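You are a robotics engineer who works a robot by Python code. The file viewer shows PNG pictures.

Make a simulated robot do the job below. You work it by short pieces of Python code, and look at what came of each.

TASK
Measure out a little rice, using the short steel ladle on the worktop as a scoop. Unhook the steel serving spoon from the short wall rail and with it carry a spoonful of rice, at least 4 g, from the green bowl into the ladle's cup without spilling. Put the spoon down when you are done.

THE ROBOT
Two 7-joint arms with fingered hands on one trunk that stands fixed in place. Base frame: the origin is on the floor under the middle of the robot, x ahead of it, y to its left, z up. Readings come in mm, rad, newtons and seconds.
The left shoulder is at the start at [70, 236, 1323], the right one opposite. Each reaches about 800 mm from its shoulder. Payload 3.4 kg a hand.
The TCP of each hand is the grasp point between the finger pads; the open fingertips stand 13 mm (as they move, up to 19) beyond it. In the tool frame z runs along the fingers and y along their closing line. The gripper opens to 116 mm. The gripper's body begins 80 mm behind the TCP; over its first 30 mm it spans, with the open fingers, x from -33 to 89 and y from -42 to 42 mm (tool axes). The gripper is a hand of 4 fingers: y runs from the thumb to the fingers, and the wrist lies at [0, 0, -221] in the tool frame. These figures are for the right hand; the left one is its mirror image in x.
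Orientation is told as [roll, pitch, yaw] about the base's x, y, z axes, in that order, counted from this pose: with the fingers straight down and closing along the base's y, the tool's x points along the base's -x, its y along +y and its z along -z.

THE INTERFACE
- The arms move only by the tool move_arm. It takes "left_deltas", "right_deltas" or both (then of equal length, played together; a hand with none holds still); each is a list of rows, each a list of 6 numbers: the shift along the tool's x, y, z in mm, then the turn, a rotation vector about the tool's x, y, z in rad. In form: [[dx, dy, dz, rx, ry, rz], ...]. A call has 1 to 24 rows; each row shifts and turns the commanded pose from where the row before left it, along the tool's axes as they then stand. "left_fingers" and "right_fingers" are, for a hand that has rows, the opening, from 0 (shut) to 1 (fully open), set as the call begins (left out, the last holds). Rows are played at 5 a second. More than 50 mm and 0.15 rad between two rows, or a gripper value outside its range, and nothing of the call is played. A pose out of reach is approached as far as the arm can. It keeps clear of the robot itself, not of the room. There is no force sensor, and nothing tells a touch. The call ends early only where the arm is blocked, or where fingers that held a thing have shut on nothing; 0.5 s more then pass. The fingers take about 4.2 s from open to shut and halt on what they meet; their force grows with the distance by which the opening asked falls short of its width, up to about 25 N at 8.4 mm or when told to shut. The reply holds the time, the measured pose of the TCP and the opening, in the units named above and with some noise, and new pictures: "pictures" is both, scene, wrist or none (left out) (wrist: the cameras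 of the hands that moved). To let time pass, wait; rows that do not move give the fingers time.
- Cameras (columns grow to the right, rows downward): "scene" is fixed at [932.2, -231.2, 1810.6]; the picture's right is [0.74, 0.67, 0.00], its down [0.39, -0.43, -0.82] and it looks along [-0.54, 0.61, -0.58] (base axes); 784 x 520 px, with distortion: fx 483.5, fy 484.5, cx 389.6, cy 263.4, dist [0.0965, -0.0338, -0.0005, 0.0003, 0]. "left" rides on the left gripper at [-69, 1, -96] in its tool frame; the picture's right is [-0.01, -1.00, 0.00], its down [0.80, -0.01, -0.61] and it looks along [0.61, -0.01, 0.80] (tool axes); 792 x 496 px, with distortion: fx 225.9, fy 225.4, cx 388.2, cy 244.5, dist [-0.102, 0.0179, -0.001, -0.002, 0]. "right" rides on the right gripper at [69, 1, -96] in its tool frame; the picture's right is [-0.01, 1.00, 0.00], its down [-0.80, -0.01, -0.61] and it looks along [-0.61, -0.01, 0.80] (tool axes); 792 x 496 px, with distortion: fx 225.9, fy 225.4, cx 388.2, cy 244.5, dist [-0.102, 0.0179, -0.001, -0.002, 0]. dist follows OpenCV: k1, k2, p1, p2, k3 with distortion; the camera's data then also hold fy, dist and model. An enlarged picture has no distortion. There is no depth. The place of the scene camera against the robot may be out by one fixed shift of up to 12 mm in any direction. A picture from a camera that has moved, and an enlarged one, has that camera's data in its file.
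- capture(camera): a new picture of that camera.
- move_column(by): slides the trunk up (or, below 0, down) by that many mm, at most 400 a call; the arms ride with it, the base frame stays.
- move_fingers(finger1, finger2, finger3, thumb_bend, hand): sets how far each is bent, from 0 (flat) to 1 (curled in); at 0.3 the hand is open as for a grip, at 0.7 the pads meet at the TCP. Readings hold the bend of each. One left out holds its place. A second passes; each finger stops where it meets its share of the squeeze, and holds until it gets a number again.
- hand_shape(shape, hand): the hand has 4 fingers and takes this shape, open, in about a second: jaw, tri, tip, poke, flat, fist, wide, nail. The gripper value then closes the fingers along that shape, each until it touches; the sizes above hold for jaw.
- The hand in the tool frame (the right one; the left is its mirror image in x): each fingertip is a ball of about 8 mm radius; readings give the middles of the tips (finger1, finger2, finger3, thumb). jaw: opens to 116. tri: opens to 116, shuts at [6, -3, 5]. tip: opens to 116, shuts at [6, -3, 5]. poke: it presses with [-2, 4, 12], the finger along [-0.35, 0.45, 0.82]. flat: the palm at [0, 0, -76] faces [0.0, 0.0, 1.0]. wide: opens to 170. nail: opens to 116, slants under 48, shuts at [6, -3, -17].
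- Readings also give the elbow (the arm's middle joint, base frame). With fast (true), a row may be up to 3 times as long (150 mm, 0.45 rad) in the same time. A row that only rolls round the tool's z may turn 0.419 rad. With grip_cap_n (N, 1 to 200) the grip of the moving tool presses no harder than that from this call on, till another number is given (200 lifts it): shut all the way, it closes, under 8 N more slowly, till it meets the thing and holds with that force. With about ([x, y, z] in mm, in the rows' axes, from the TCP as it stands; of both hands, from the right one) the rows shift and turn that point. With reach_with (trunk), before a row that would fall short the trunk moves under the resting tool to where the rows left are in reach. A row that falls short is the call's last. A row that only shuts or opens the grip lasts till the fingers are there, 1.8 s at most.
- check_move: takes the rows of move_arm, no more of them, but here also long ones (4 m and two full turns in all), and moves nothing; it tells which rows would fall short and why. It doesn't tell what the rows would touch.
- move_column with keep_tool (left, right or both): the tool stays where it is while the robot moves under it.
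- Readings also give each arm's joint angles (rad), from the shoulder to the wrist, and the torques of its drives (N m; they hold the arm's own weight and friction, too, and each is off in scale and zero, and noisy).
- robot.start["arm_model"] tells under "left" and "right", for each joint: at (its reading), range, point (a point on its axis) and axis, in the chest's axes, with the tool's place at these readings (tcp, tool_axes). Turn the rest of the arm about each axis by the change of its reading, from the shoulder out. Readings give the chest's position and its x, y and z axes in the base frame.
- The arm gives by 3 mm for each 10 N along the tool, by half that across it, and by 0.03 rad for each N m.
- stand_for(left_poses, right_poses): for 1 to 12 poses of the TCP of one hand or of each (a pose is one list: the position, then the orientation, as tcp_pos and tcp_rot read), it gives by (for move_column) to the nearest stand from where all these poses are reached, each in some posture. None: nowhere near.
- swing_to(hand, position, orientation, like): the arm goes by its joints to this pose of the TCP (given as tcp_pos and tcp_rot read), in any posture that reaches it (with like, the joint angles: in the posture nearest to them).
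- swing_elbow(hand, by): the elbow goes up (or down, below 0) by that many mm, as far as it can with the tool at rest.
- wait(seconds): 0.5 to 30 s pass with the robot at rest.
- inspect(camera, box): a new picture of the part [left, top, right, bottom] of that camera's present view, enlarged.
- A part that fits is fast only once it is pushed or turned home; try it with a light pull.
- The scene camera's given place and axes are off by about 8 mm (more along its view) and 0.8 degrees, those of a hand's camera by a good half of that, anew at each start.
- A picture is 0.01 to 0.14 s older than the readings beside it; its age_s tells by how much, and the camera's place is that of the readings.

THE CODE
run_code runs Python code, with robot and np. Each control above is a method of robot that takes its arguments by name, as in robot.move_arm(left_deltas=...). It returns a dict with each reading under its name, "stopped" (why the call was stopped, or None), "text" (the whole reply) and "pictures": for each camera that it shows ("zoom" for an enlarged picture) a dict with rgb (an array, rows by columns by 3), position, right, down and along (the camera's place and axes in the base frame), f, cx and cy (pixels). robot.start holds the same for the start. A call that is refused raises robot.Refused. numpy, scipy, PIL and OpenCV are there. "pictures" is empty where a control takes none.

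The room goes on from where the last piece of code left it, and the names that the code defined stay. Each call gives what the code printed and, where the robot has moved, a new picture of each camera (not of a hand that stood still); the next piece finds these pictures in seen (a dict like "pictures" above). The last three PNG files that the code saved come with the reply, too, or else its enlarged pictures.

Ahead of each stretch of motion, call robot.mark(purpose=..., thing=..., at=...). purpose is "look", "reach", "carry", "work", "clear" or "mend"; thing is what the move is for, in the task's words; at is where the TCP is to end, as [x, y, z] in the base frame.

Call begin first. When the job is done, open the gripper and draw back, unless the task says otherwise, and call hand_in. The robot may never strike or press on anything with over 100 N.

Request:
begin()

```text
The code runs in /workdir/runs/start0.
time: 0.0
left_tcp_pos: [315.4, 459.7, 1481.4]
left_tcp_rot: [-0.002, -0.003, 0.001]
left_finger_gap: 116.1
left_shape: jaw
left_bend: [0.3, 0.3, 0.3, 0.3]
left_fingertips: [[-18.9, 65.8, 4.8], [19.0, 66.1, 5.1], [18.4, -66.3, 5.6], [-18.6, -66.2, 4.9]]
left_joint angles: [0.18, 2.56, -0.012, 1.241, -0.642, 2.011, -1.778]
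left_joint torques: [5.24, 5.75, 2.53, -3.58, -0.05, -0.02, 0.11]
left_elbow: [57.1, 388.2, 1555.6]
right_tcp_pos: [348.9, 11.6, 1497.6]
right_tcp_rot: [0.002, -0.002, -0.001]
right_finger_gap: 116.0
right_shape: jaw
right_bend: [0.3, 0.3, 0.3, 0.3]
right_fingertips: [[19.3, 65.7, 5.0], [-19.7, 66.3, 4.6], [-19.2, -66.0, 4.7], [19.6, -65.6, 5.8]]
right_joint angles: [2.71, -0.014, -1.911, 0.923, -0.447, 2.009, 2.569]
right_joint torques: [11.19, 5.57, 2.95, -5.43, 0.06, -0.01, -0.1]
right_elbow: [192.2, -203.9, 1569.6]
trunk travel left (down, up): [-830.0, 110.0]
chest position: [2.3, 2.2, 1322.3]
chest axes: [[1.0, 0.0, -0.0016], [0.0, 1.0, -0.0015], [0.0016, 0.0015, 1.0]]
at 0 s; pictures: scene, right, left
```

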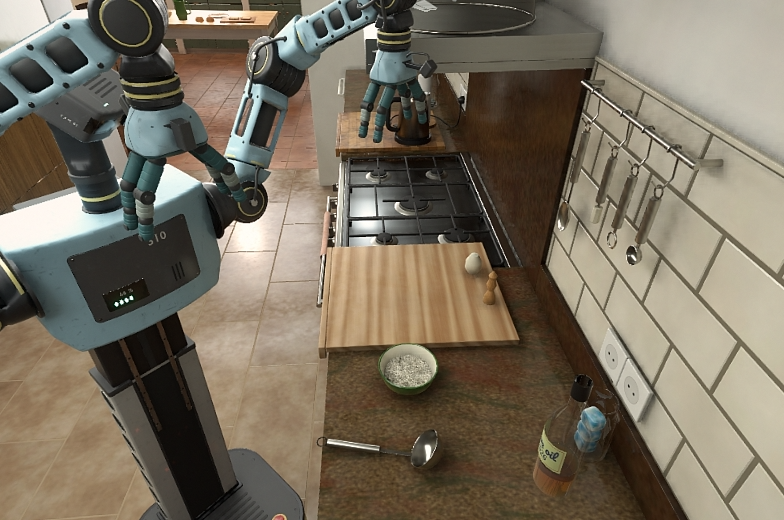

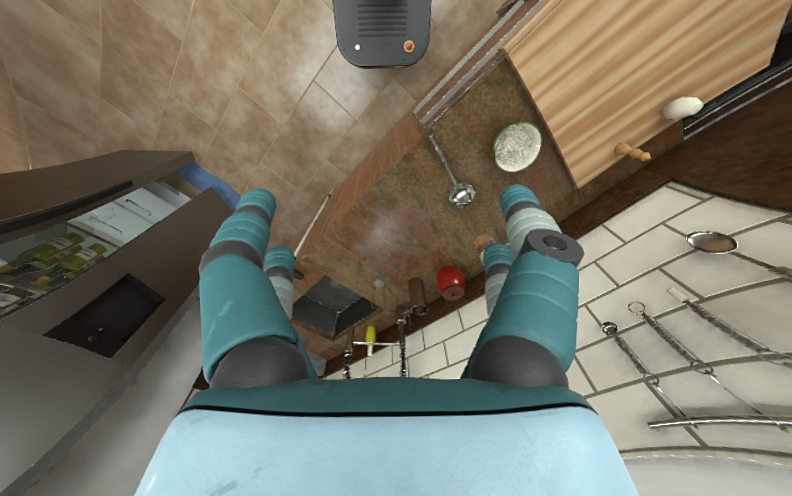

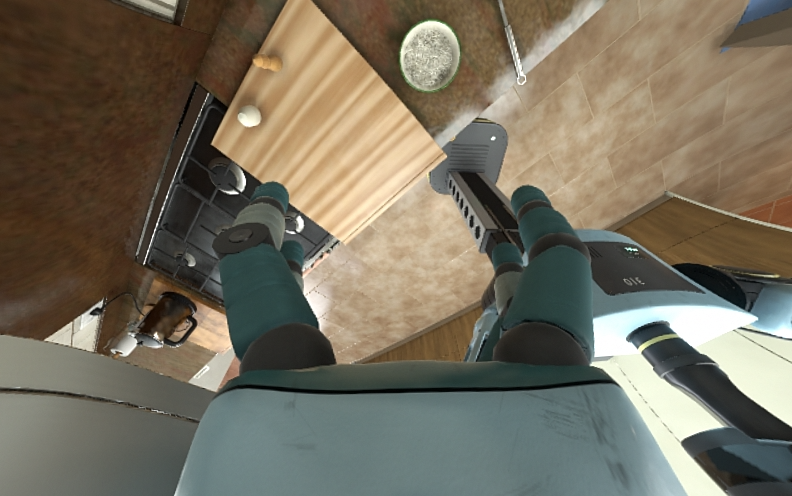

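```python
import numpy as np, cv2
from PIL import Image
print(robot.start.keys())
for k,v in robot.start['pictures'].items():
    print(k,{a:(b if a!='rgb' else b.shape) for a,b in v.items()})
print(robot.start['arm_model'])
z1=robot.inspect(camera='scene',box=[530,60,730,280])
z2=robot.inspect(camera='scene',box=[305,330,465,490])
z3=robot.inspect(camera='right',box=[580,200,792,450])
for z in (z1,z2,z3):
    print({a:(b if a!='rgb' else b.shape) for a,b in z['pictures']['zoom'].items()})
```

```text
dict_keys(['stopped', 'text', 'time', 'left_tcp_pos', 'left_tcp_rot', 'left_finger_gap', 'left_shape', 'left_bend', 'left_fingertips', 'left_joint angles', 'left_joint torques', 'left_elbow', 'right_tcp_pos', 'right_tcp_rot', 'right_finger_gap', 'right_shape', 'right_bend', 'right_fingertips', 'right_joint angles', 'right_joint torques', 'right_elbow', 'trunk travel left (down, up)', 'chest position', 'chest axes', 'pictures', 'arm_model'])
scene {'position': array([ 932.2, -231.2, 1810.6]), 'right': array([0.7449, 0.6671, 0.    ]), 'down': array([ 0.3858, -0.4308, -0.8158]), 'along': array([-0.5443,  0.6077, -0.5783]), 'f': 483.5, 'cx': 389.6, 'cy': 263.4, 'fy': 484.5, 'dist': array([ 0.0965, -0.0338, -0.0005,  0.0003,  0.    ]), 'model': 'radial', 'age_s': 0.061, 'rgb': (520, 784, 3)}
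right {'position': array([ 279.9,   12.9, 1594.7]), 'right': array([0.0096, 0.9999, 0.0012]), 'down': array([ 0.794 , -0.0084,  0.6079]), 'along': array([ 0.6079, -0.0049, -0.794 ]), 'f': 225.9, 'cx': 388.2, 'cy': 244.5, 'fy': 225.4, 'dist': array([-0.102 ,  0.0179, -0.001 , -0.002 ,  0.    ]), 'model': 'radial', 'age_s': 0.031, 'rgb': (496, 792, 3)}
left {'position': array([ 384.4,  461. , 1576.2]), 'right': array([ 9.7e-03, -1.0e+00, -6.0e-04]), 'down': array([-0.7969, -0.0081,  0.6041]), 'along': array([-0.6041, -0.0054, -0.7969]), 'f': 225.9, 'cx': 388.2, 'cy': 244.5, 'fy': 225.4, 'dist': array([-0.102 ,  0.0179, -0.001 , -0.002 ,  0.    ]), 'model': 'radial', 'age_s': 0.028, 'rgb': (496, 792, 3)}
{'left': {'at': [0.17977, 2.5611, -0.01187, 1.2418, -0.64298, 2.01062, -1.77814], 'range': [[-1.15192, 2.96706], [-0.40143, 2.56563], [-2.56563, 2.56563], [0.03491, 2.51327], [-2.86234, 2.86234], [-2.00713, 2.00713], [-3.00197, 3.00197]], 'point': [[67.9, 167.2, 0.4], [67.9, 234.1, 0.5], [55.5, 279.0, 68.1], [54.9, 384.1, 230.7], [127.5, 416.9, 293.2], [309.7, 455.3, 382.1], [310.0, 455.4, 327.1]], 'axis': [[0.0, -1.0, -0.0015], [0.9836, -0.0003, 0.1804], [0.1508, -0.5473, -0.8232], [0.0873, 0.8369, -0.5404], [-0.8831, -0.186, -0.4307], [-0.2065, 0.9784, 0.0009], [-0.0052, -0.002, 1.0]], 'slides': [False, False, False, False, False, False, False], 'tcp': [310.9, 455.7, 160.7], 'tool_axes': [[-1.0, -0.0007, -0.0052], [-0.0007, 1.0, 0.002], [0.0052, 0.002, -1.0]]}, 'right': {'at': [2.7105, -0.01344, -1.91114, 0.92276, -0.44646, 2.00887, 2.56982], 'range': [[-1.15192, 2.96706], [-0.40143, 2.56563], [-2.56563, 2.56563], [0.03491, 2.51327], [-2.86234, 2.86234], [-2.00713, 2.00713], [-3.00197, 3.00197]], 'point': [[67.9, -171.1, -0.1], [67.9, -238.0, -0.2], [102.1, -237.0, 74.4],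 [190.4, -207.7, 244.2], [242.2, -150.0, 309.3], [343.2, 6.6, 398.0], [343.4, 6.9, 343.0]], 'axis': [[0.0, -1.0, -0.0015], [0.9092, 0.0006, -0.4164], [0.4164, 0.0122, 0.9091], [-0.8589, 0.3333, 0.3889], [0.4891, 0.7589, 0.4298], [-0.8403, 0.5421, -0.001], [0.0042, 0.0047, -1.0]], 'slides': [False, False, False, False, False, False, False], 'tcp': [344.1, 7.7, 176.6], 'tool_axes': [[-1.0, 0.0012, -0.0042], [0.0012, 1.0, 0.0047], [0.0042, 0.0047, -1.0]]}}
{'position': array([ 932.2, -231.2, 1810.6]), 'right': array([0.7449, 0.6671, 0.    ]), 'down': array([ 0.3858, -0.4308, -0.8158]), 'along': array([-0.5443,  0.6077, -0.5783]), 'f': 1171.0, 'cx': -157.6, 'cy': 480.5, 'age_s': 0.061, 'rgb': (521, 784, 3)}
{'position': array([ 932.2, -231.2, 1810.6]), 'right': array([0.7449, 0.6671, 0.    ]), 'down': array([ 0.3858, -0.4308, -0.8158]), 'along': array([-0.5443,  0.6077, -0.5783]), 'f': 1614.3, 'cx': 407.2, 'cy': -221.2, 'age_s': 0.061, 'rgb': (521, 784, 3)}
{'position': array([ 279.9,   12.9, 1594.7]), 'right': array([0.0096, 0.9999, 0.0012]), 'down': array([ 0.794 , -0.0084,  0.6079]), 'along': array([ 0.6079, -0.0049, -0.794 ]), 'f': 383.5, 'cx': -172.7, 'cy': 87.6, 'age_s': 0.031, 'rgb': (498, 792, 3)}
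at 0 s; pictures: 002_zoom.png, 003_zoom.png, 004_zoom.png
```

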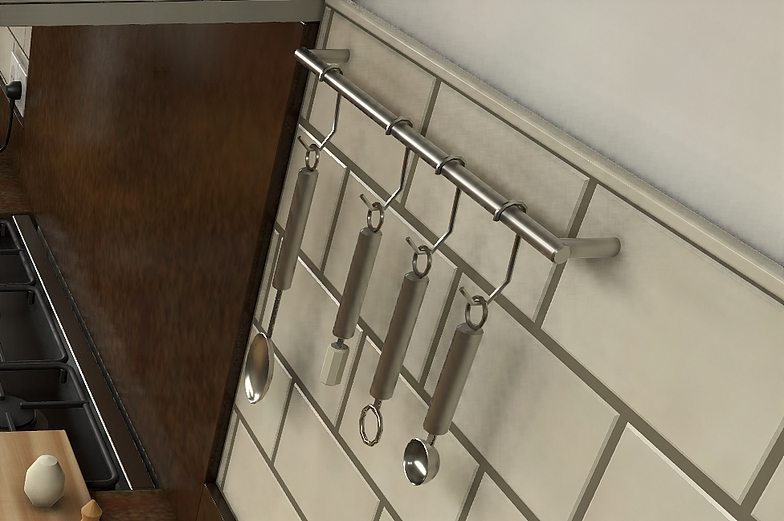

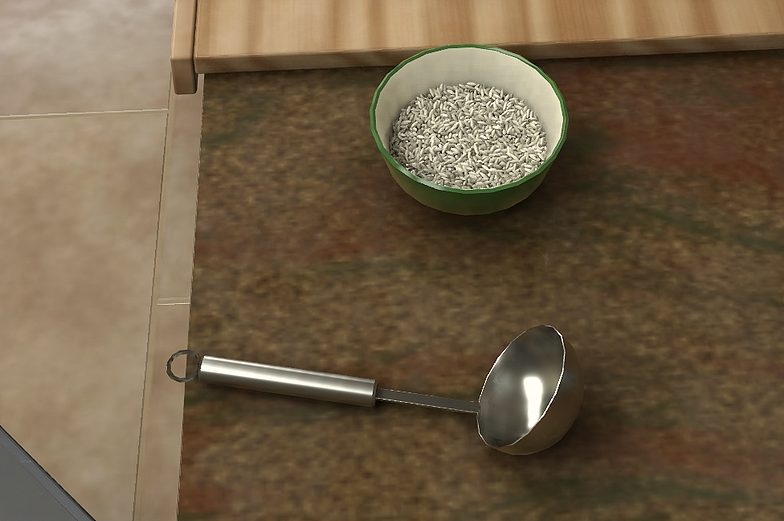

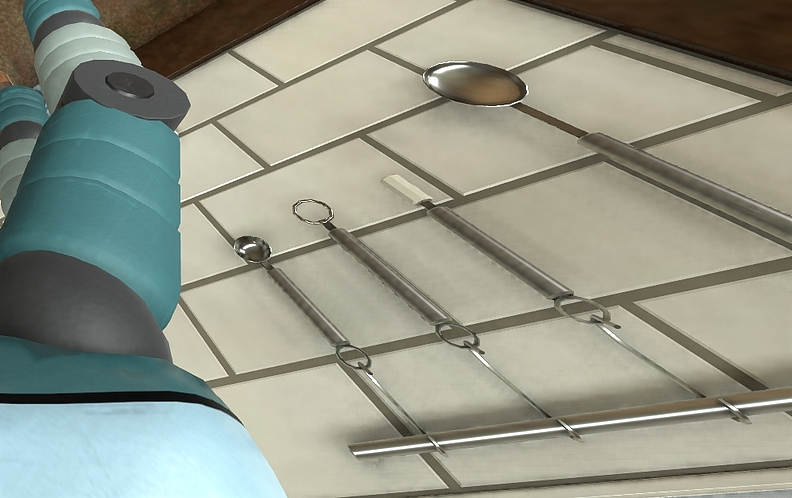

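```python
from scipy.spatial.transform import Rotation as Rot
P0=robot.start['pictures']
def ray(p,u,v):
    f=p['f']; fy=p.get('fy',f)
    if 'dist' in p and p['dist'] is not None:
        K=np.array([[f,0,p['cx']],[0,fy,p['cy']],[0,0,1.]])
        x,y=cv2.undistortPointsIter(np.array([[[u,v]]],float),K,np.array(p['dist'],float),None,None,(3,100,1e-9))[0,0]
    else:
        x=(u-p['cx'])/f; y=(v-p['cy'])/fy
    d=x*np.array(p['right'])+y*np.array(p['down'])+np.array(p['along'])
    return np.array(p['position'],float), d/np.linalg.norm(d)
def proj(p,X):
    X=np.atleast_2d(np.array(X,float))-np.array(p['position'])
    c=np.stack([X@p['right'],X@p['down'],X@p['along']],1)
    f=p['f']; fy=p.get('fy',f)
    K=np.array([[f,0,p['cx']],[0,fy,p['cy']],[0,0,1.]])
    d=np.array(p['dist'],float) if p.get('dist') is not None else np.zeros(5)
    return cv2.projectPoints(c,np.zeros(3),np.zeros(3),K,d)[0][:,0]
def tri(*obs):
    A=np.zeros((3,3));b=np.zeros(3);rs=[]
    for p,u,v in obs:
        o,d=ray(p,u,v);M=np.eye(3)-np.outer(d,d);A+=M;b+=M@o;rs.append((o,d))
    X=np.linalg.solve(A,b)
    return X.round(1),[round(float(np.linalg.norm(np.cross(X-o,d))),1) for o,d in rs]
def onz(p,u,v,z):
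    o,d=ray(p,u,v);return o+d*(z-o[2])/d[2]
def zoom(cam,box):
    return robot.inspect(camera=cam,box=box)['pictures']['zoom']
Z1,Z2,Z3=[z['pictures']['zoom'] for z in (z1,z2,z3)]
Za=zoom('scene',[560,75,640,155])
Zb=zoom('scene',[535,160,615,240])
Zc=zoom('right',[672,210,792,300])
```

```text
at 0 s; pictures: 005_zoom.png, 006_zoom.png, 007_zoom.png
```

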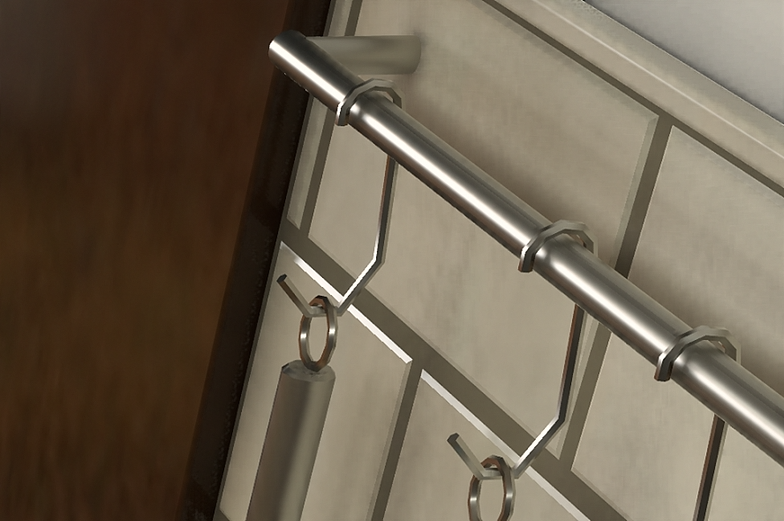

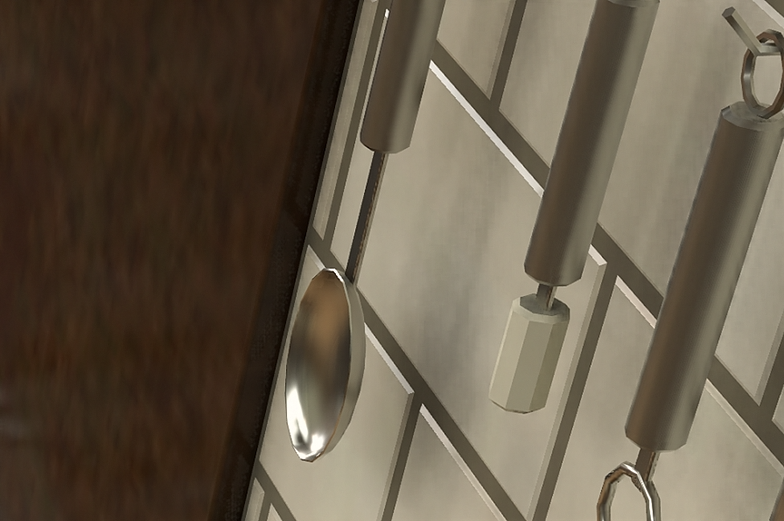

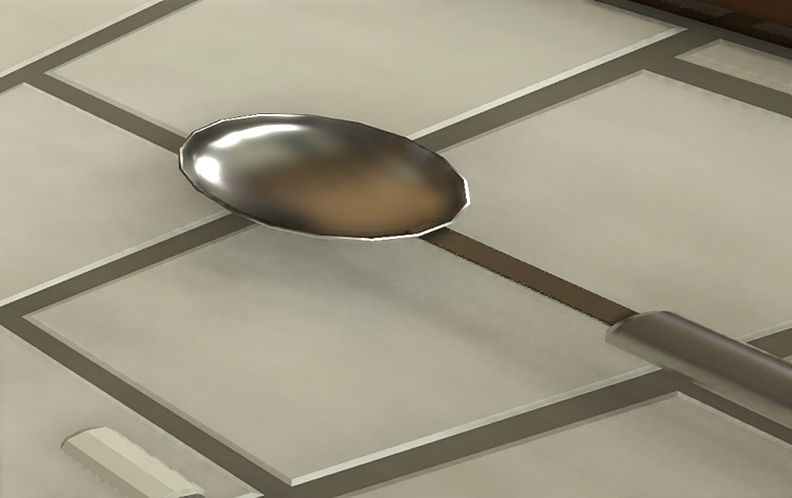

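```python
Zd=zoom('right',[410,110,560,220])
Ze=zoom('left',[390,0,540,100])
Zf=zoom('scene',[385,415,465,485])
```

```text
at 0 s; pictures: 008_zoom.png, 009_zoom.png, 010_zoom.png
```

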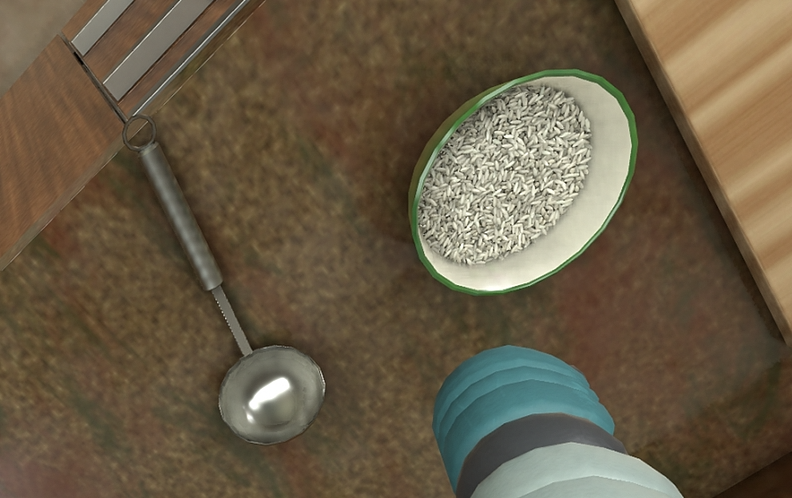

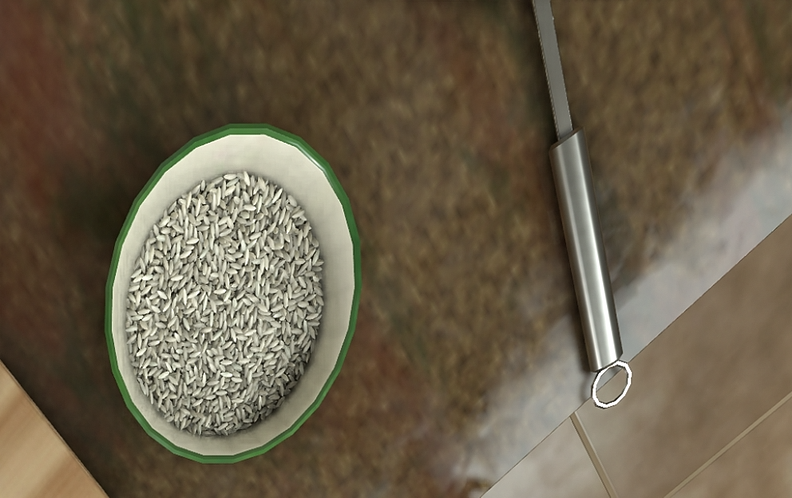

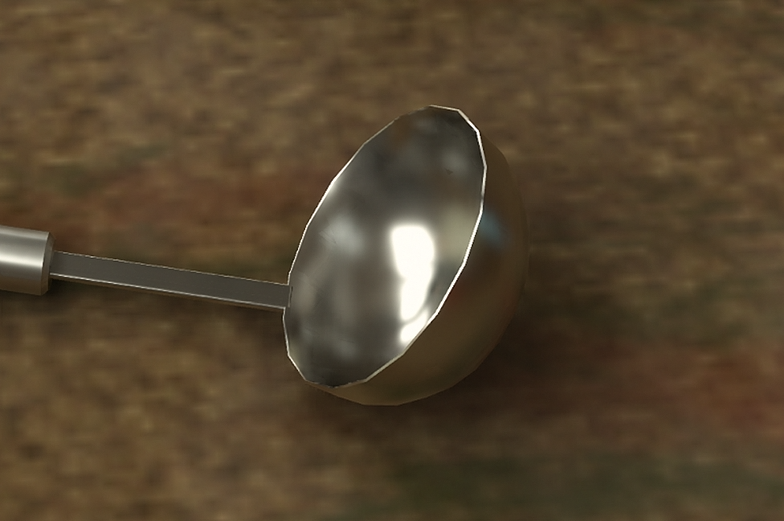

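```python
print('ladle ring',tri((Z2,184,366),(Zd,139,133),(Ze,612,384)), tri((Zd,139,133),(Ze,612,384)))
print('handle start',tri((Z2,201,369),(Zd,148,148),(Ze,605,364)))
print('handle end',tri((Z2,376,393),(Zd,212,287),(Ze,566,138)), tri((Zd,212,287),(Ze,566,138)))
print('junction',tri((Zf,289,297),(Zd,247,353)))
print('bowl c',tri((Z2,469,119),(Zd,523,182),(Ze,234,293)))
print('spoon tip',tri((Zb,308,461),(Zc,181,155)))
print('spoon handle bottom',tri((Zb,384,146),(Zc,622,325)))
print('scoop handle bottom',tri((Z1,435,430),(Z3,274,269)))
print('scoop ring',tri((Z1,476,312),(Z3,352,356)))
print('ring 2',tri((Z1,422,262),(Z3,457,334)))
print('ring 3',tri((Z1,375,217),(Z3,582,309)))
print('rail end',tri((Z1,561,255),(Z3,352,451)))
print('board corner',tri((P0['scene'],519,342),(P0['right'],577,187)))
print('garlic',tri((P0['scene'],473,263),(P0['right'],683,108),(P0['left'],248,116)))
```

```text
ladle ring (array([408.1, 129.9, 915.9]), [8.0, 4.0, 4.5]) (array([405.2, 126.8, 917.8]), [0.6, 0.6])
handle start (array([417.4, 136.9, 914.4]), [7.2, 3.5, 4.2])
handle end (array([511.9, 195.8, 915.8]), [8.8, 3.5, 5.7]) (array([508.4, 192.3, 917.8]), [0.8, 0.8])
junction (array([567.8, 236.6, 906.4]), [5.6, 5.6])
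bowl c (array([436.9, 374. , 963.5]), [8.5, 9.2, 6.5])
spoon tip (array([ 574.4,  777.6, 1198.7]), [3.3, 3.3])
spoon handle bottom (array([ 569.1,  794.4, 1315.8]), [4.3, 4.3])
scoop handle bottom (array([ 775.5,  590.2, 1345. ]), [2.4, 2.4])
scoop ring (array([ 776.2,  586.8, 1442.1]), [2.5, 2.5])
ring 2 (array([ 719.1,  646.2, 1441.1]), [2.2, 2.2])
ring 3 (array([ 661.5,  703.1, 1442. ]), [2.6, 2.6])
rail end (array([ 818.5,  545.2, 1511.5]), [1.8, 1.8])
board corner (array([568.6, 677.2, 901. ]), [6.1, 6.1])
garlic (array([317.1, 820.3, 958.4]), [10.7, 6.7, 6.8])
at 0 s; pictures: none, as the robot has not moved
```

```python
R0=np.diag([-1.,1,-1])
def rpy2R(rpy): return Rot.from_euler('xyz',rpy).as_matrix()@R0
def R2rpy(R): return Rot.from_matrix(R@R0.T).as_euler('xyz')
S=robot.start
def tips(S,h):
    R=rpy2R(S[h+'_tcp_rot']);return np.array(S[h+'_tcp_pos'])+np.array(S[h+'_fingertips'])@R.T
def draw(p,pts,name,r=3,lines=(),col=(255,0,0),scale=1):
    im=p['rgb'].copy()
    if scale!=1: im=cv2.resize(im,None,fx=scale,fy=scale,interpolation=cv2.INTER_CUBIC)
    if len(pts):
        for i,(u,v) in enumerate((proj(p,pts)+.5)*scale-.5):
            cv2.circle(im,(int(round(u*16)),int(round(v*16))),int(r*16),col,1,cv2.LINE_AA,4)
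    for L in lines:
        q=(proj(p,L)+.5)*scale-.5
        cv2.polylines(im,[np.round(q*16).astype(np.int32)],False,col,1,cv2.LINE_AA,4)
    Image.fromarray(im).save(name)
Zg=zoom('scene',[110,150,260,250]); Zh=zoom('scene',[330,60,460,150])
draw(Zg,tips(S,'right'),'a.png',r=8*Zg['f']/640);draw(Zh,tips(S,'left'),'b.png',r=8*Zh['f']/950)
print(proj(Zg,tips(S,'right')),proj(Zh,tips(S,'left')))
draw(P0['left'],tips(S,'left'),'c.png')
print(proj(P0['left'],tips(S,'left')))
```

```text
[[561.74753315 202.83192462]
 [644.60219323 244.89766671]
 [160.05235774 441.75535413]
 [ 88.41472794 388.72016884]] [[534.82624242 353.28634165]
 [450.38801665 329.42158923]
 [183.43210767 434.01799521]
 [267.964551   460.18411882]]
[[258.49547511 203.07231069]
 [278.90237841 259.69541546]
 [498.47403828 260.13931371]
 [520.12189464 206.14358436]]
at 0 s; pictures: a.png, b.png, c.png
```

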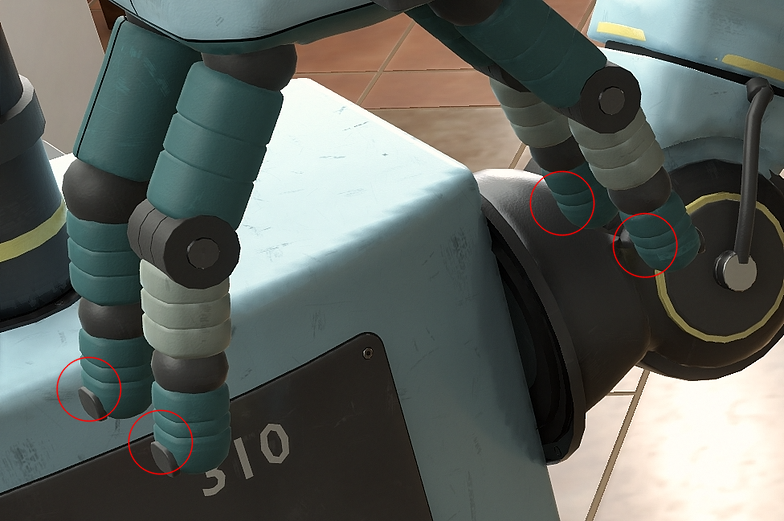

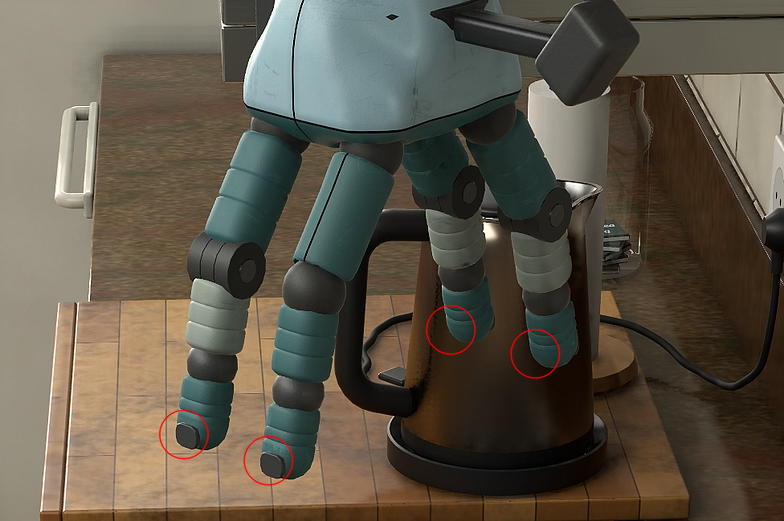

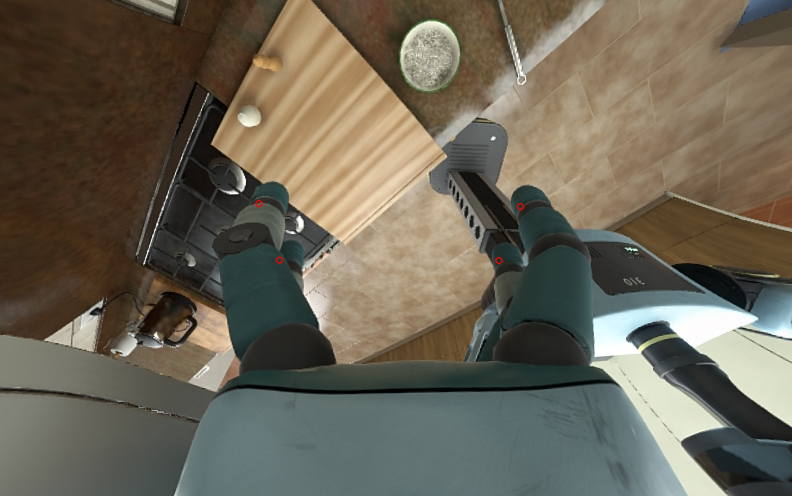

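```python
Zl=zoom('left',[220,150,580,320]); Zr=zoom('right',[200,150,580,320])
def circ3(c,n,r,N=48):
    n=np.array(n,float);n/=np.linalg.norm(n);a=np.cross(n,[0.3,0.5,0.81]);a/=np.linalg.norm(a);b=np.cross(n,a)
    t=np.linspace(0,2*np.pi,N+1);return np.array(c)+r*(np.outer(np.cos(t),a)+np.outer(np.sin(t),b))
def balls(p,C,r=8): return [circ3(c,c-p['position'],r) for c in C]
draw(Zl,tips(S,'left'),'a.png',lines=balls(Zl,tips(S,'left')));draw(Zr,tips(S,'right'),'b.png',lines=balls(Zr,tips(S,'right')))
print(proj(Zl,tips(S,'left')),proj(Zr,tips(S,'right')),Zl['f'],Zr['f'])
```

```text
[[ 93.0640635  183.36899968]
 [138.33401313 301.57827204]
 [593.0708986  302.66005658]
 [641.8666977  189.30449438]] [[639.6274608  179.55584328]
 [599.01162548 295.12892471]
 [176.29321756 296.25658024]
 [133.67250455 180.97576101]] 456.2 429.9
at 0 s; pictures: a.png, b.png
```

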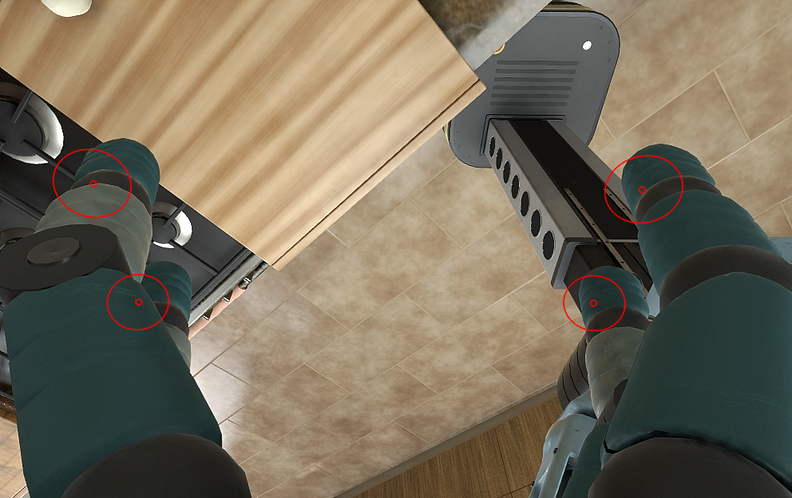

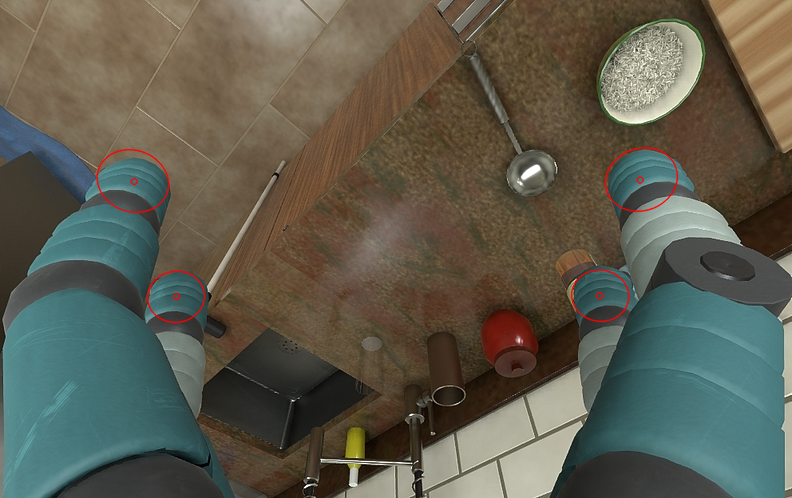

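```python
Zs1=zoom('scene',[305,225,535,365]); Zr1=zoom('right',[480,0,792,200]); Zl1=zoom('left',[190,20,460,260])
```

```text
at 0 s; pictures: 015_zoom.png, 016_zoom.png, 017_zoom.png
```

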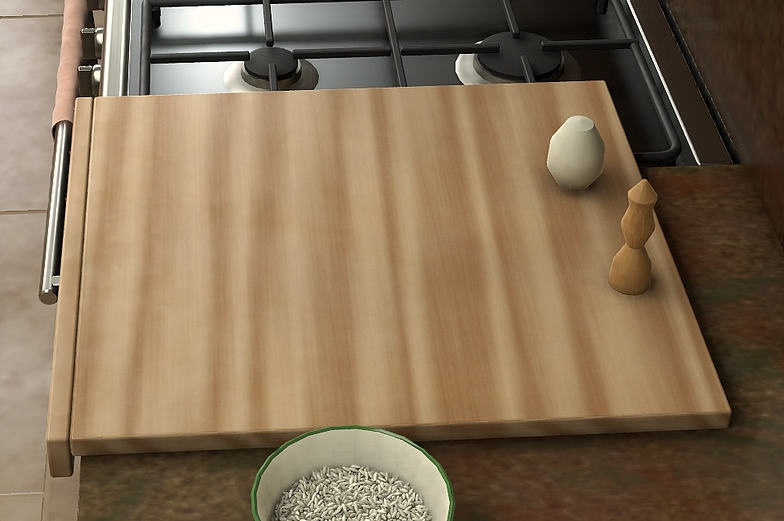

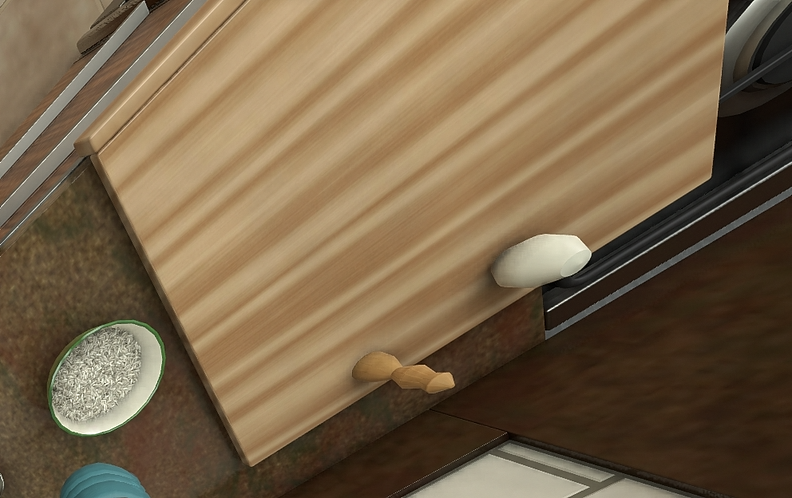

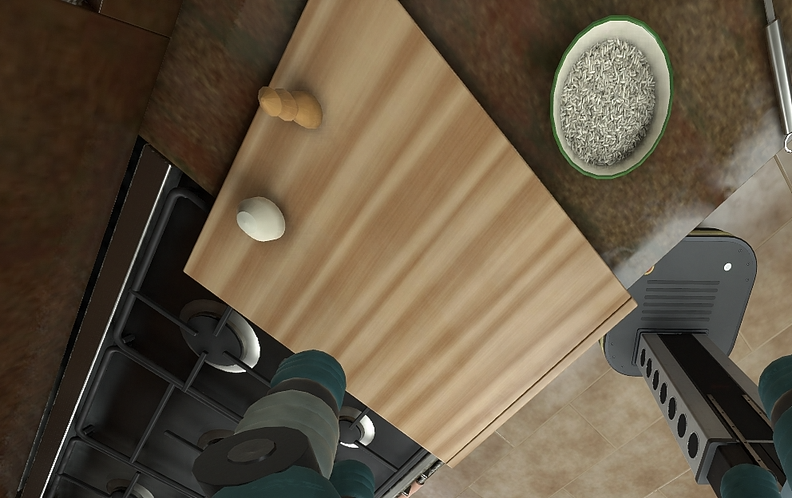

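```python
Zs2=zoom('scene',[325,100,505,250]); Zl2=zoom('left',[90,150,330,370]); Zr2=zoom('right',[320,0,450,85])
```

```text
at 0 s; pictures: 018_zoom.png, 019_zoom.png, 020_zoom.png
```

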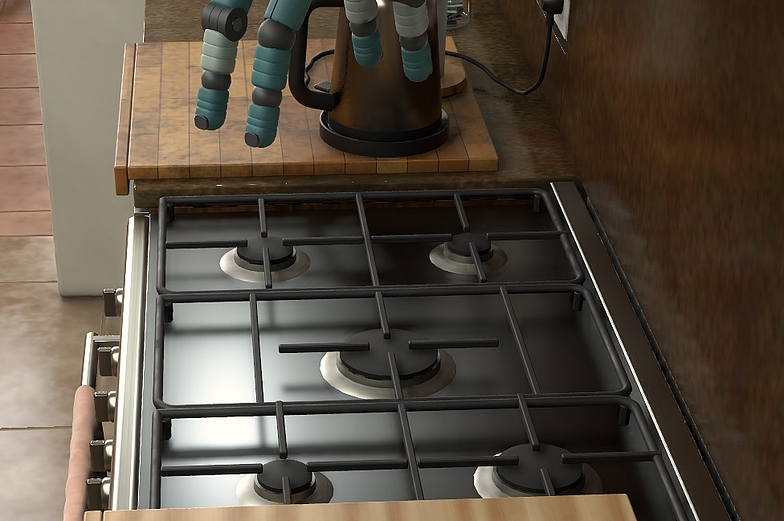

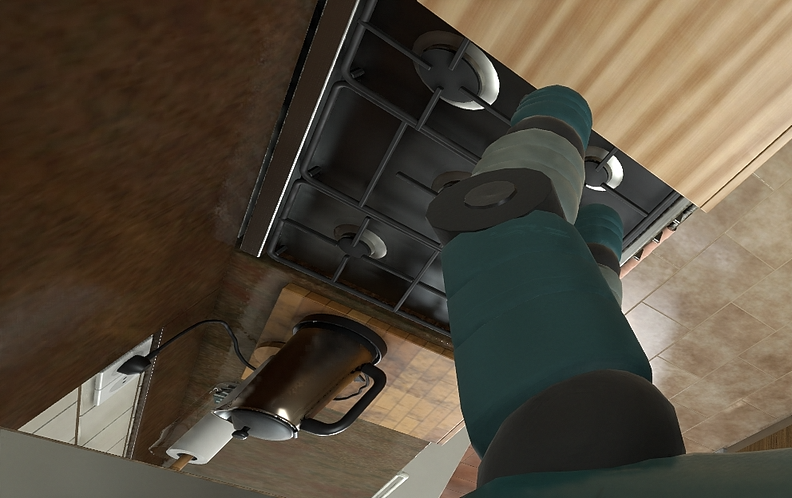

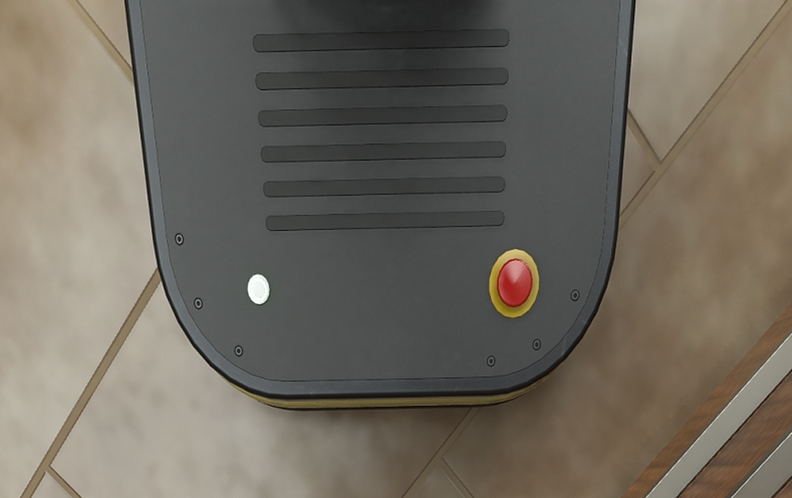

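```python
from scipy.optimize import least_squares
def tag(p,c): p['cam']=c; return p
for p in (P0['scene'],Z1,Z2,Za,Zb,Zf,Zg,Zh,Zs1,Zs2): tag(p,'scene')
for p in (P0['right'],Z3,Zc,Zd,Zr,Zr1,Zr2): tag(p,'right')
for p in (P0['left'],Ze,Zl,Zl1,Zl2): tag(p,'left')
CAL={c:np.zeros(6) for c in ('scene','right','left')}
def cor(p,cal=None):
    cal=CAL if cal is None else cal
    x=cal[p['cam']];M=np.stack([p['right'],p['down'],p['along']],1)
    U,_,Vt=np.linalg.svd(M);M=U@Vt
    q=dict(p);q['position']=np.array(p['position'])+M@x[:3]
    M2=M@Rot.from_rotvec(x[3:]).as_matrix();q['right'],q['down'],q['along']=M2.T
    return q
def zoom(cam,box): return tag(robot.inspect(camera=cam,box=box)['pictures']['zoom'],cam)
TP={'lring':[(Z2,184,366),(Zd,139,133),(Ze,612,384)],
'lhend':[(Z2,376,393),(Zd,212,287),(Ze,566,138)],
'b_nr':[(Zs1,731,413),(Zr1,254,465)],
'b_fr':[(Zs1,604,81),(Zr1,712,178),(Zl1,184,271)],
'b_nl':[(Zs1,71,439),(Zr1,98,153),(Zl1,631,297)],
'b_nlo':[(Zs1,48,441),(Zr1,89,140),(Zl1,637,304)],
'b_fl':[(Zs1,94,97),(Zl1,445,463)],
'salt':[(Zs1,579,123),(Zr1,575,263),(Zl1,244,220)],
'pep':[(Zs1,645,180),(Zr1,454,386),(Zl1,260,101)],
'bur1':[(Zs2,468,243),(Zl2,354,245)],
'bur2':[(Zs2,537,464),(Zl2,440,69)],
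'b2':[(Zs2,498,159),(Zl2,282,288)],
'led':[(Zr2,258,289),(Zl,587,46)],
'r1':[(Z1,476,312),(Z3,352,356)],
'r2':[(Z1,422,262),(Z3,457,334)],
'r3':[(Z1,375,217),(Z3,582,309)],
'loop':[(Z1,371,425),(Z3,313,211)],
'railend':[(Z1,561,255),(Z3,352,451)],
'stip':[(Zb,308,461),(Zc,181,150)]}
NOMR=np.array([[19,66,5],[-19,66,5],[-19,-66,5],[19,-66,5.]]);NOML=NOMR*[-1,1,1]
tR=np.array(S['right_tcp_pos'])+NOMR@rpy2R(S['right_tcp_rot']).T
tL=np.array(S['left_tcp_pos'])+NOML@rpy2R(S['left_tcp_rot']).T
KP=[(Zg,tR,[(586,203),(670,246),(194,445),(117,391)],5),(Zh,tL,[(555,346),(471,322),(204,428),(289,456)],4),
(Zl,tL,[(121,173),(160,289),(609,293),(659,177)],5),(Zr,tR,[(643,182),(601,297),(178,300),(135,187)],5)]
def pinproj(q,X):
    X=np.atleast_2d(X)-q['position'];z=X@q['along']
    return np.stack([q['cx']+q['f']*(X@q['right'])/z,q['cy']+q['f']*(X@q['down'])/z],1)
def BA(verbose=True):
    names=list(TP);X0=np.array([tri(*TP[n])[0] for n in names])
    cams=list(CAL)
    def res(x,det=False):
        cal={c:x[6*i:6*i+6] for i,c in enumerate(cams)};X=dict(zip(names,x[6*len(cams):].reshape(-1,3)));r=[];D={}
        for n in names:
            e=[(pinproj(cor(p,cal),X[n])[0]-[u,v]) for p,u,v in TP[n]];D[n]=np.round(e,1).tolist();r+=list(np.ravel(e)/1.5)
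        for i,(p,Xk,uv,s) in enumerate(KP):
            e=pinproj(cor(p,cal),Xk)-np.array(uv);D[i]=e.round(1).tolist();r+=list(e.ravel()/s)
        for c in cams:
            r+=list(cal[c][:3]/(10 if c=='scene' else 4));r+=list(cal[c][3:]/(0.012 if c=='scene' else 0.007))
        for g in (['b_nr','b_fr','b_nl','b_fl'],['r1','r2','r3']):
            z=np.array([X[n][2] for n in g]);r+=list((z-z.mean())/1.0)
        return (cal,X,D) if det else np.array(r)
    s=least_squares(res,np.r_[np.zeros(6*len(cams)),X0.ravel()],x_scale='jac',loss='soft_l1')
    cal,X,D=res(s.x,True)
    if verbose:
        for c in cal: print(c,cal[c].round(4))
        for n in D: print(n,X[n].round(1) if n in X else '',D[n])
    return cal,X
cal,X=BA();CAL.update(cal)
```

```text
scene [-3.7137e+00 -4.1379e+00 -2.6185e+00 -6.9000e-03 -3.6000e-03  1.8000e-03]
right [-7.624e-01 -9.937e-01 -2.040e-01 -1.600e-03  7.000e-04  4.700e-03]
left [-5.3599e+00  3.5537e+00 -2.2428e+00  2.7000e-03 -1.0000e-03 -5.5000e-03]
lring [407.4 129.1 908.9] [[0.3, -0.2], [-0.7, 0.8], [-0.2, 0.6]]
lhend [511.5 196.2 908.5] [[-0.8, 0.3], [1.2, -2.4], [0.1, -1.1]]
b_nr [568.1 665.6 918.1] [[-0.2, -2.6], [-1.7, 1.5]]
b_fr [243.9 985.9 918.8] [[-0.5, 0.4], [-0.4, -0.6], [-2.0, -0.2]]
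b_nl [216.3 310.3 918.7] [[-0.5, 0.2], [0.1, 0.4], [-1.0, 0.2]]
b_nlo [205.9 297.3 919.4] [[0.1, 0.3], [0.4, 0.1], [0.4, 0.4]]
b_fl [-109.3  633.1  918.7] [[-0.0, 0.8], [-0.8, 0.8]]
salt [316.3 825.4 984.4] [[0.9, 1.0], [1.0, 1.2], [1.5, 1.6]]
pep [ 428.1  743.7 1023.6] [[-0.3, 0.2], [0.3, -0.5], [-0.1, -0.7]]
bur1 [-219.  1343.   912.9] [[0.0, -0.0], [0.0, 0.0]]
bur2 [140.3 996.4 905. ] [[5.1, -0.3], [7.6, 1.3]]
b2 [-334.4 1557.   924.9] [[-0.7, 0.2], [-0.8, -0.4]]
led [ 139.3 -121.8  254.9] [[0.1, -0.2], [0.2, -0.9]]
r1 [ 773.   578.7 1443.9] [[-0.1, 0.9], [0.5, 0.3]]
r2 [ 716.   636.3 1443.5] [[-0.1, -0.3], [-0.1, 0.3]]
r3 [ 658.9  692.5 1443.9] [[0.0, 0.3], [0.1, -0.1]]
loop [ 715.8  636.1 1301. ] [[-0.0, 0.0], [0.0, 0.0]]
railend [ 814.9  537.7 1513. ] [[-0.0, 0.4], [0.2, 0.3]]
stip [ 571.9  767.5 1201. ] [[0.2, -0.7], [-0.5, -0.4]]
0  [[2.8, 0.3], [-1.8, 0.5], [-1.9, 0.6], [1.5, -0.8]]
1  [[0.2, 0.1], [-1.2, -0.6], [-0.4, -2.2], [1.5, -1.0]]
2  [[0.1, -3.2], [0.9, 0.3], [-2.0, 2.6], [-0.3, 0.6]]
3  [[-0.8, 0.7], [-0.9, -3.0], [1.0, -1.4], [-0.9, 1.9]]
at 0 s; pictures: none, as the robot has not moved
```

```python
def T(*obs): return tri(*[(cor(p),u,v) for p,u,v in obs])
def fitcirc(obs,c0,n0,r0,fixn=False):
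    def res(x):
        c=x[:3];n=np.array(n0,float) if fixn else Rot.from_rotvec([x[4],x[5],x[6]]).apply(n0);n=n/np.linalg.norm(n);r=[]
        C=circ3(c,n,x[3],360)
        for p,pts in obs:
            q=cor(p);Q=pinproj(q,C);A=Q[:-1];B=Q[1:]-A
            for u in pts:
                t=np.clip(((u-A)*B).sum(1)/(B*B).sum(1),0,1);d=np.linalg.norm(A+t[:,None]*B-u,axis=1);i=d.argmin()
                r.append(d[i]*np.sign(B[i,0]*(u-A[i])[1]-B[i,1]*(u-A[i])[0]))
        return np.r_[r,x[4:]*0.01]
    s=least_squares(res,np.r_[c0,r0,0,0,0]);n=np.array(n0,float) if fixn else Rot.from_rotvec(s.x[4:]).apply(n0)
    return s.x[:3],n/np.linalg.norm(n),s.x[3],np.sqrt(np.mean(s.fun**2))
lr=fitcirc([(Zf,np.array([(431,105),(459,109),(478,132),(485,170),(482,215),(466,265),(438,313),(403,354),(365,380),(331,387),(305,380),(288,354),(284,316),(290,275),(304,230),(329,187),(361,149),(396,120)],float)),
(Zd,np.array([(247,354),(265,347),(290,346),(310,356),(322,372),(326,388),(320,410),(305,430),(285,442),(268,445),(245,441),(228,426),(219,405),(222,383),(233,365)],float))],[585,245,935],[-.6,-.38,.7],37)
print(lr,np.degrees(np.arccos(lr[1][2])))
print('junction',T((Zf,289,297),(Zd,247,353)))
Zbs=zoom('scene',[368,335,448,400]);Zbr=zoom('right',[482,115,554,180]);Zbl=zoom('left',[390,12,470,98])
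```

```text
(array([587.54921883, 245.55774086, 938.78455111]), array([-0.64303774, -0.41088114,  0.64628102]), np.float64(39.610559832142464), np.float64(0.7783937935291086)) 49.73820983350699
junction (array([566.5, 231.9, 907.9]), [0.6, 0.6])
at 0 s; pictures: 021_zoom.png, 022_zoom.png, 023_zoom.png
```

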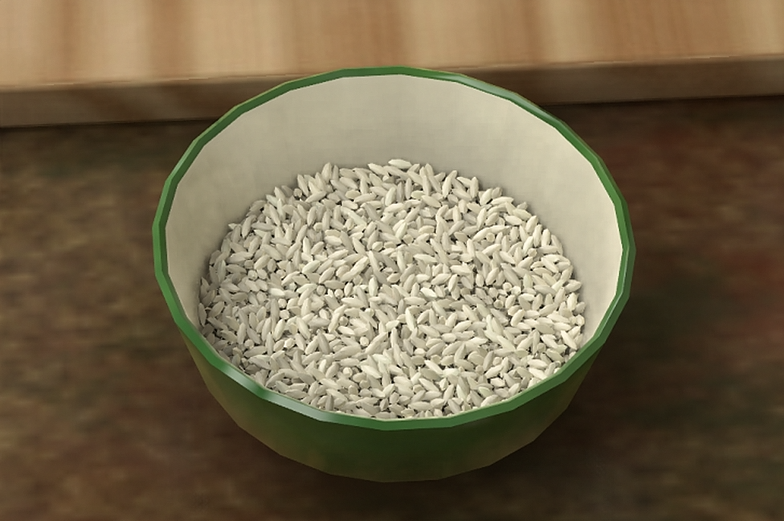

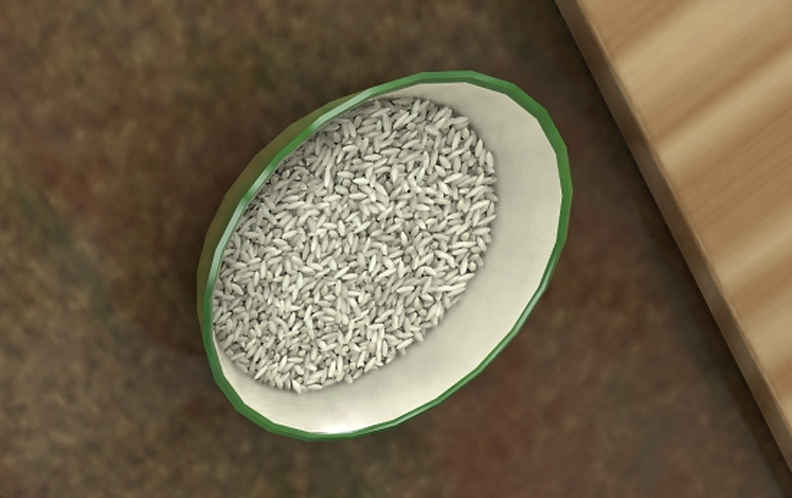

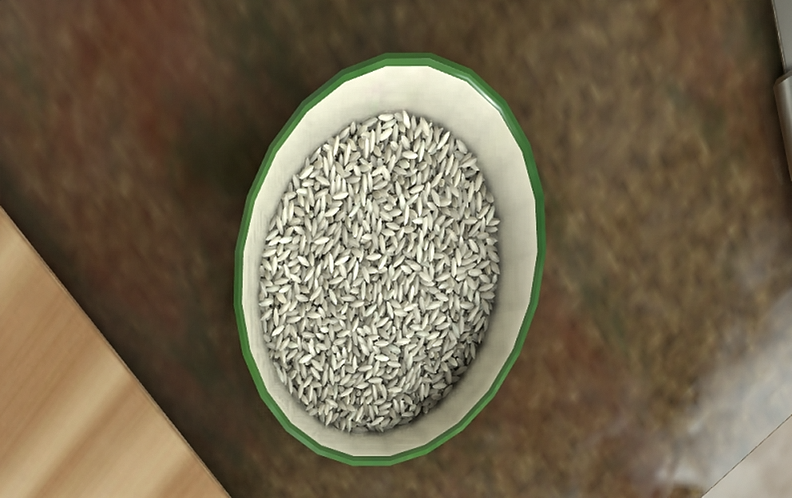

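```python
A=lambda *a: np.array(a,float)
br=fitcirc([(Zbs,A((164,227),(178,183),(207,143),(246,112),(292,89),(342,77),(398,73),(450,81),(502,97),(547,123),(586,158),(611,199),(623,247),(617,295),(593,340),(553,379),(498,406),(432,419),(362,419),(297,401),(240,369),(194,327),(169,278))),
(Zbr,A((425,83),(468,82),(507,94),(538,119),(557,157),(562,199),(554,244),(533,290),(502,334),(463,372),(418,404),(369,425),(322,433),(279,425),(244,405),(220,369),(212,325))),
(Zbl,A((387,66),(429,67),(468,82),(503,116),(526,163),(537,221),(534,281),(516,340),(488,392),(449,432),(406,454),(362,456),(319,442),(283,411),(256,364),(243,309),(245,248),(258,189),(282,139),(313,101),(349,78)))],[437,370,960],[0,0,1],60,True)
rr=fitcirc([(Zbs,A((200,300),(208,258),(232,222),(275,187),(330,166),(398,161),(460,174),(520,204),(562,246),(583,300),(584,335))),
(Zbr,A((420,98),(465,117),(490,150),(496,200),(484,262),(452,305),(410,345),(355,380),(300,390),(255,378),(225,350))),
(Zbl,A((395,112),(440,124),(478,160),(497,215),(499,280),(485,335),(460,380),(420,418),(370,432),(325,428),(285,390),(263,330),(261,265),(280,200),(310,155),(350,123)))],[437,370,935],[0,0,1],50,True)
print(br,rr)
print('spoon tip',T((Zb,308,461),(Zc,181,150)),'handle bottom',T((Zb,385,141),(Zc,630,326)))
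# wall frame
wn=A(-1,-1,0)/2**.5; wt=A(1,-1,0)/2**.5; up=A(0,0,1)
d=X['r1']-X['r3'];print(d/np.linalg.norm(d), X['b_nr']-X['b_fr'],X['b_nr']-X['b_nl'])
def W(P): P=np.array(P);return np.array([P@wt,P@wn,P[...,2]]).T.round(1)
for n in ['r1','r2','r3','loop','railend','stip']: print(n,W(X[n]))
def onplane(p,u,v,P,n):
    o,d=ray(cor(p),u,v);return o+d*((P-o)@n)/(d@n)
ringc=onplane(Za,318,333,X['r3'],wn);print('ring',ringc,W(ringc))
hb=T((Zb,385,141),(Zc,630,326))[0];print(W(hb))
Zi=zoom('right',[650,340,792,440])
Zj=zoom('scene',[570,100,610,140])
Zk=zoom('scene',[545,190,585,236])
```

```text
(array([435.09553921, 376.21438707, 959.92620717]), array([0., 0., 1.]), np.float64(66.15632471455783), np.float64(1.802956213878686)) (array([434.82843691, 376.07064055, 932.52641697]), array([0., 0., 1.]), np.float64(56.704111438442354), np.float64(1.5570543048158785))
spoon tip (array([ 572. ,  767.4, 1201. ]), [0.2, 0.2]) handle bottom (array([ 567.1,  782.2, 1320.4]), [1.0, 1.0])
[ 7.07875848e-01 -7.06336876e-01  2.37032020e-05] [ 324.22822612 -320.28839822   -0.61216615] [351.83096173 355.34324226  -0.54270156]
r1 [ 137.4 -955.8 1443.9]
r2 [  56.4 -956.2 1443.5]
r3 [ -23.8 -955.6 1443.9]
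loop [  56.4 -955.9 1301. ]
railend [ 196.  -956.4 1513. ]
stip [-138.3 -947.1 1201. ]
ring [ 566.48101485  784.91249824 1444.33902716] [-154.5 -955.6 1444.3]
[-152.1 -954.1 1320.4]
at 0 s; pictures: 024_zoom.png, 025_zoom.png, 026_zoom.png
```

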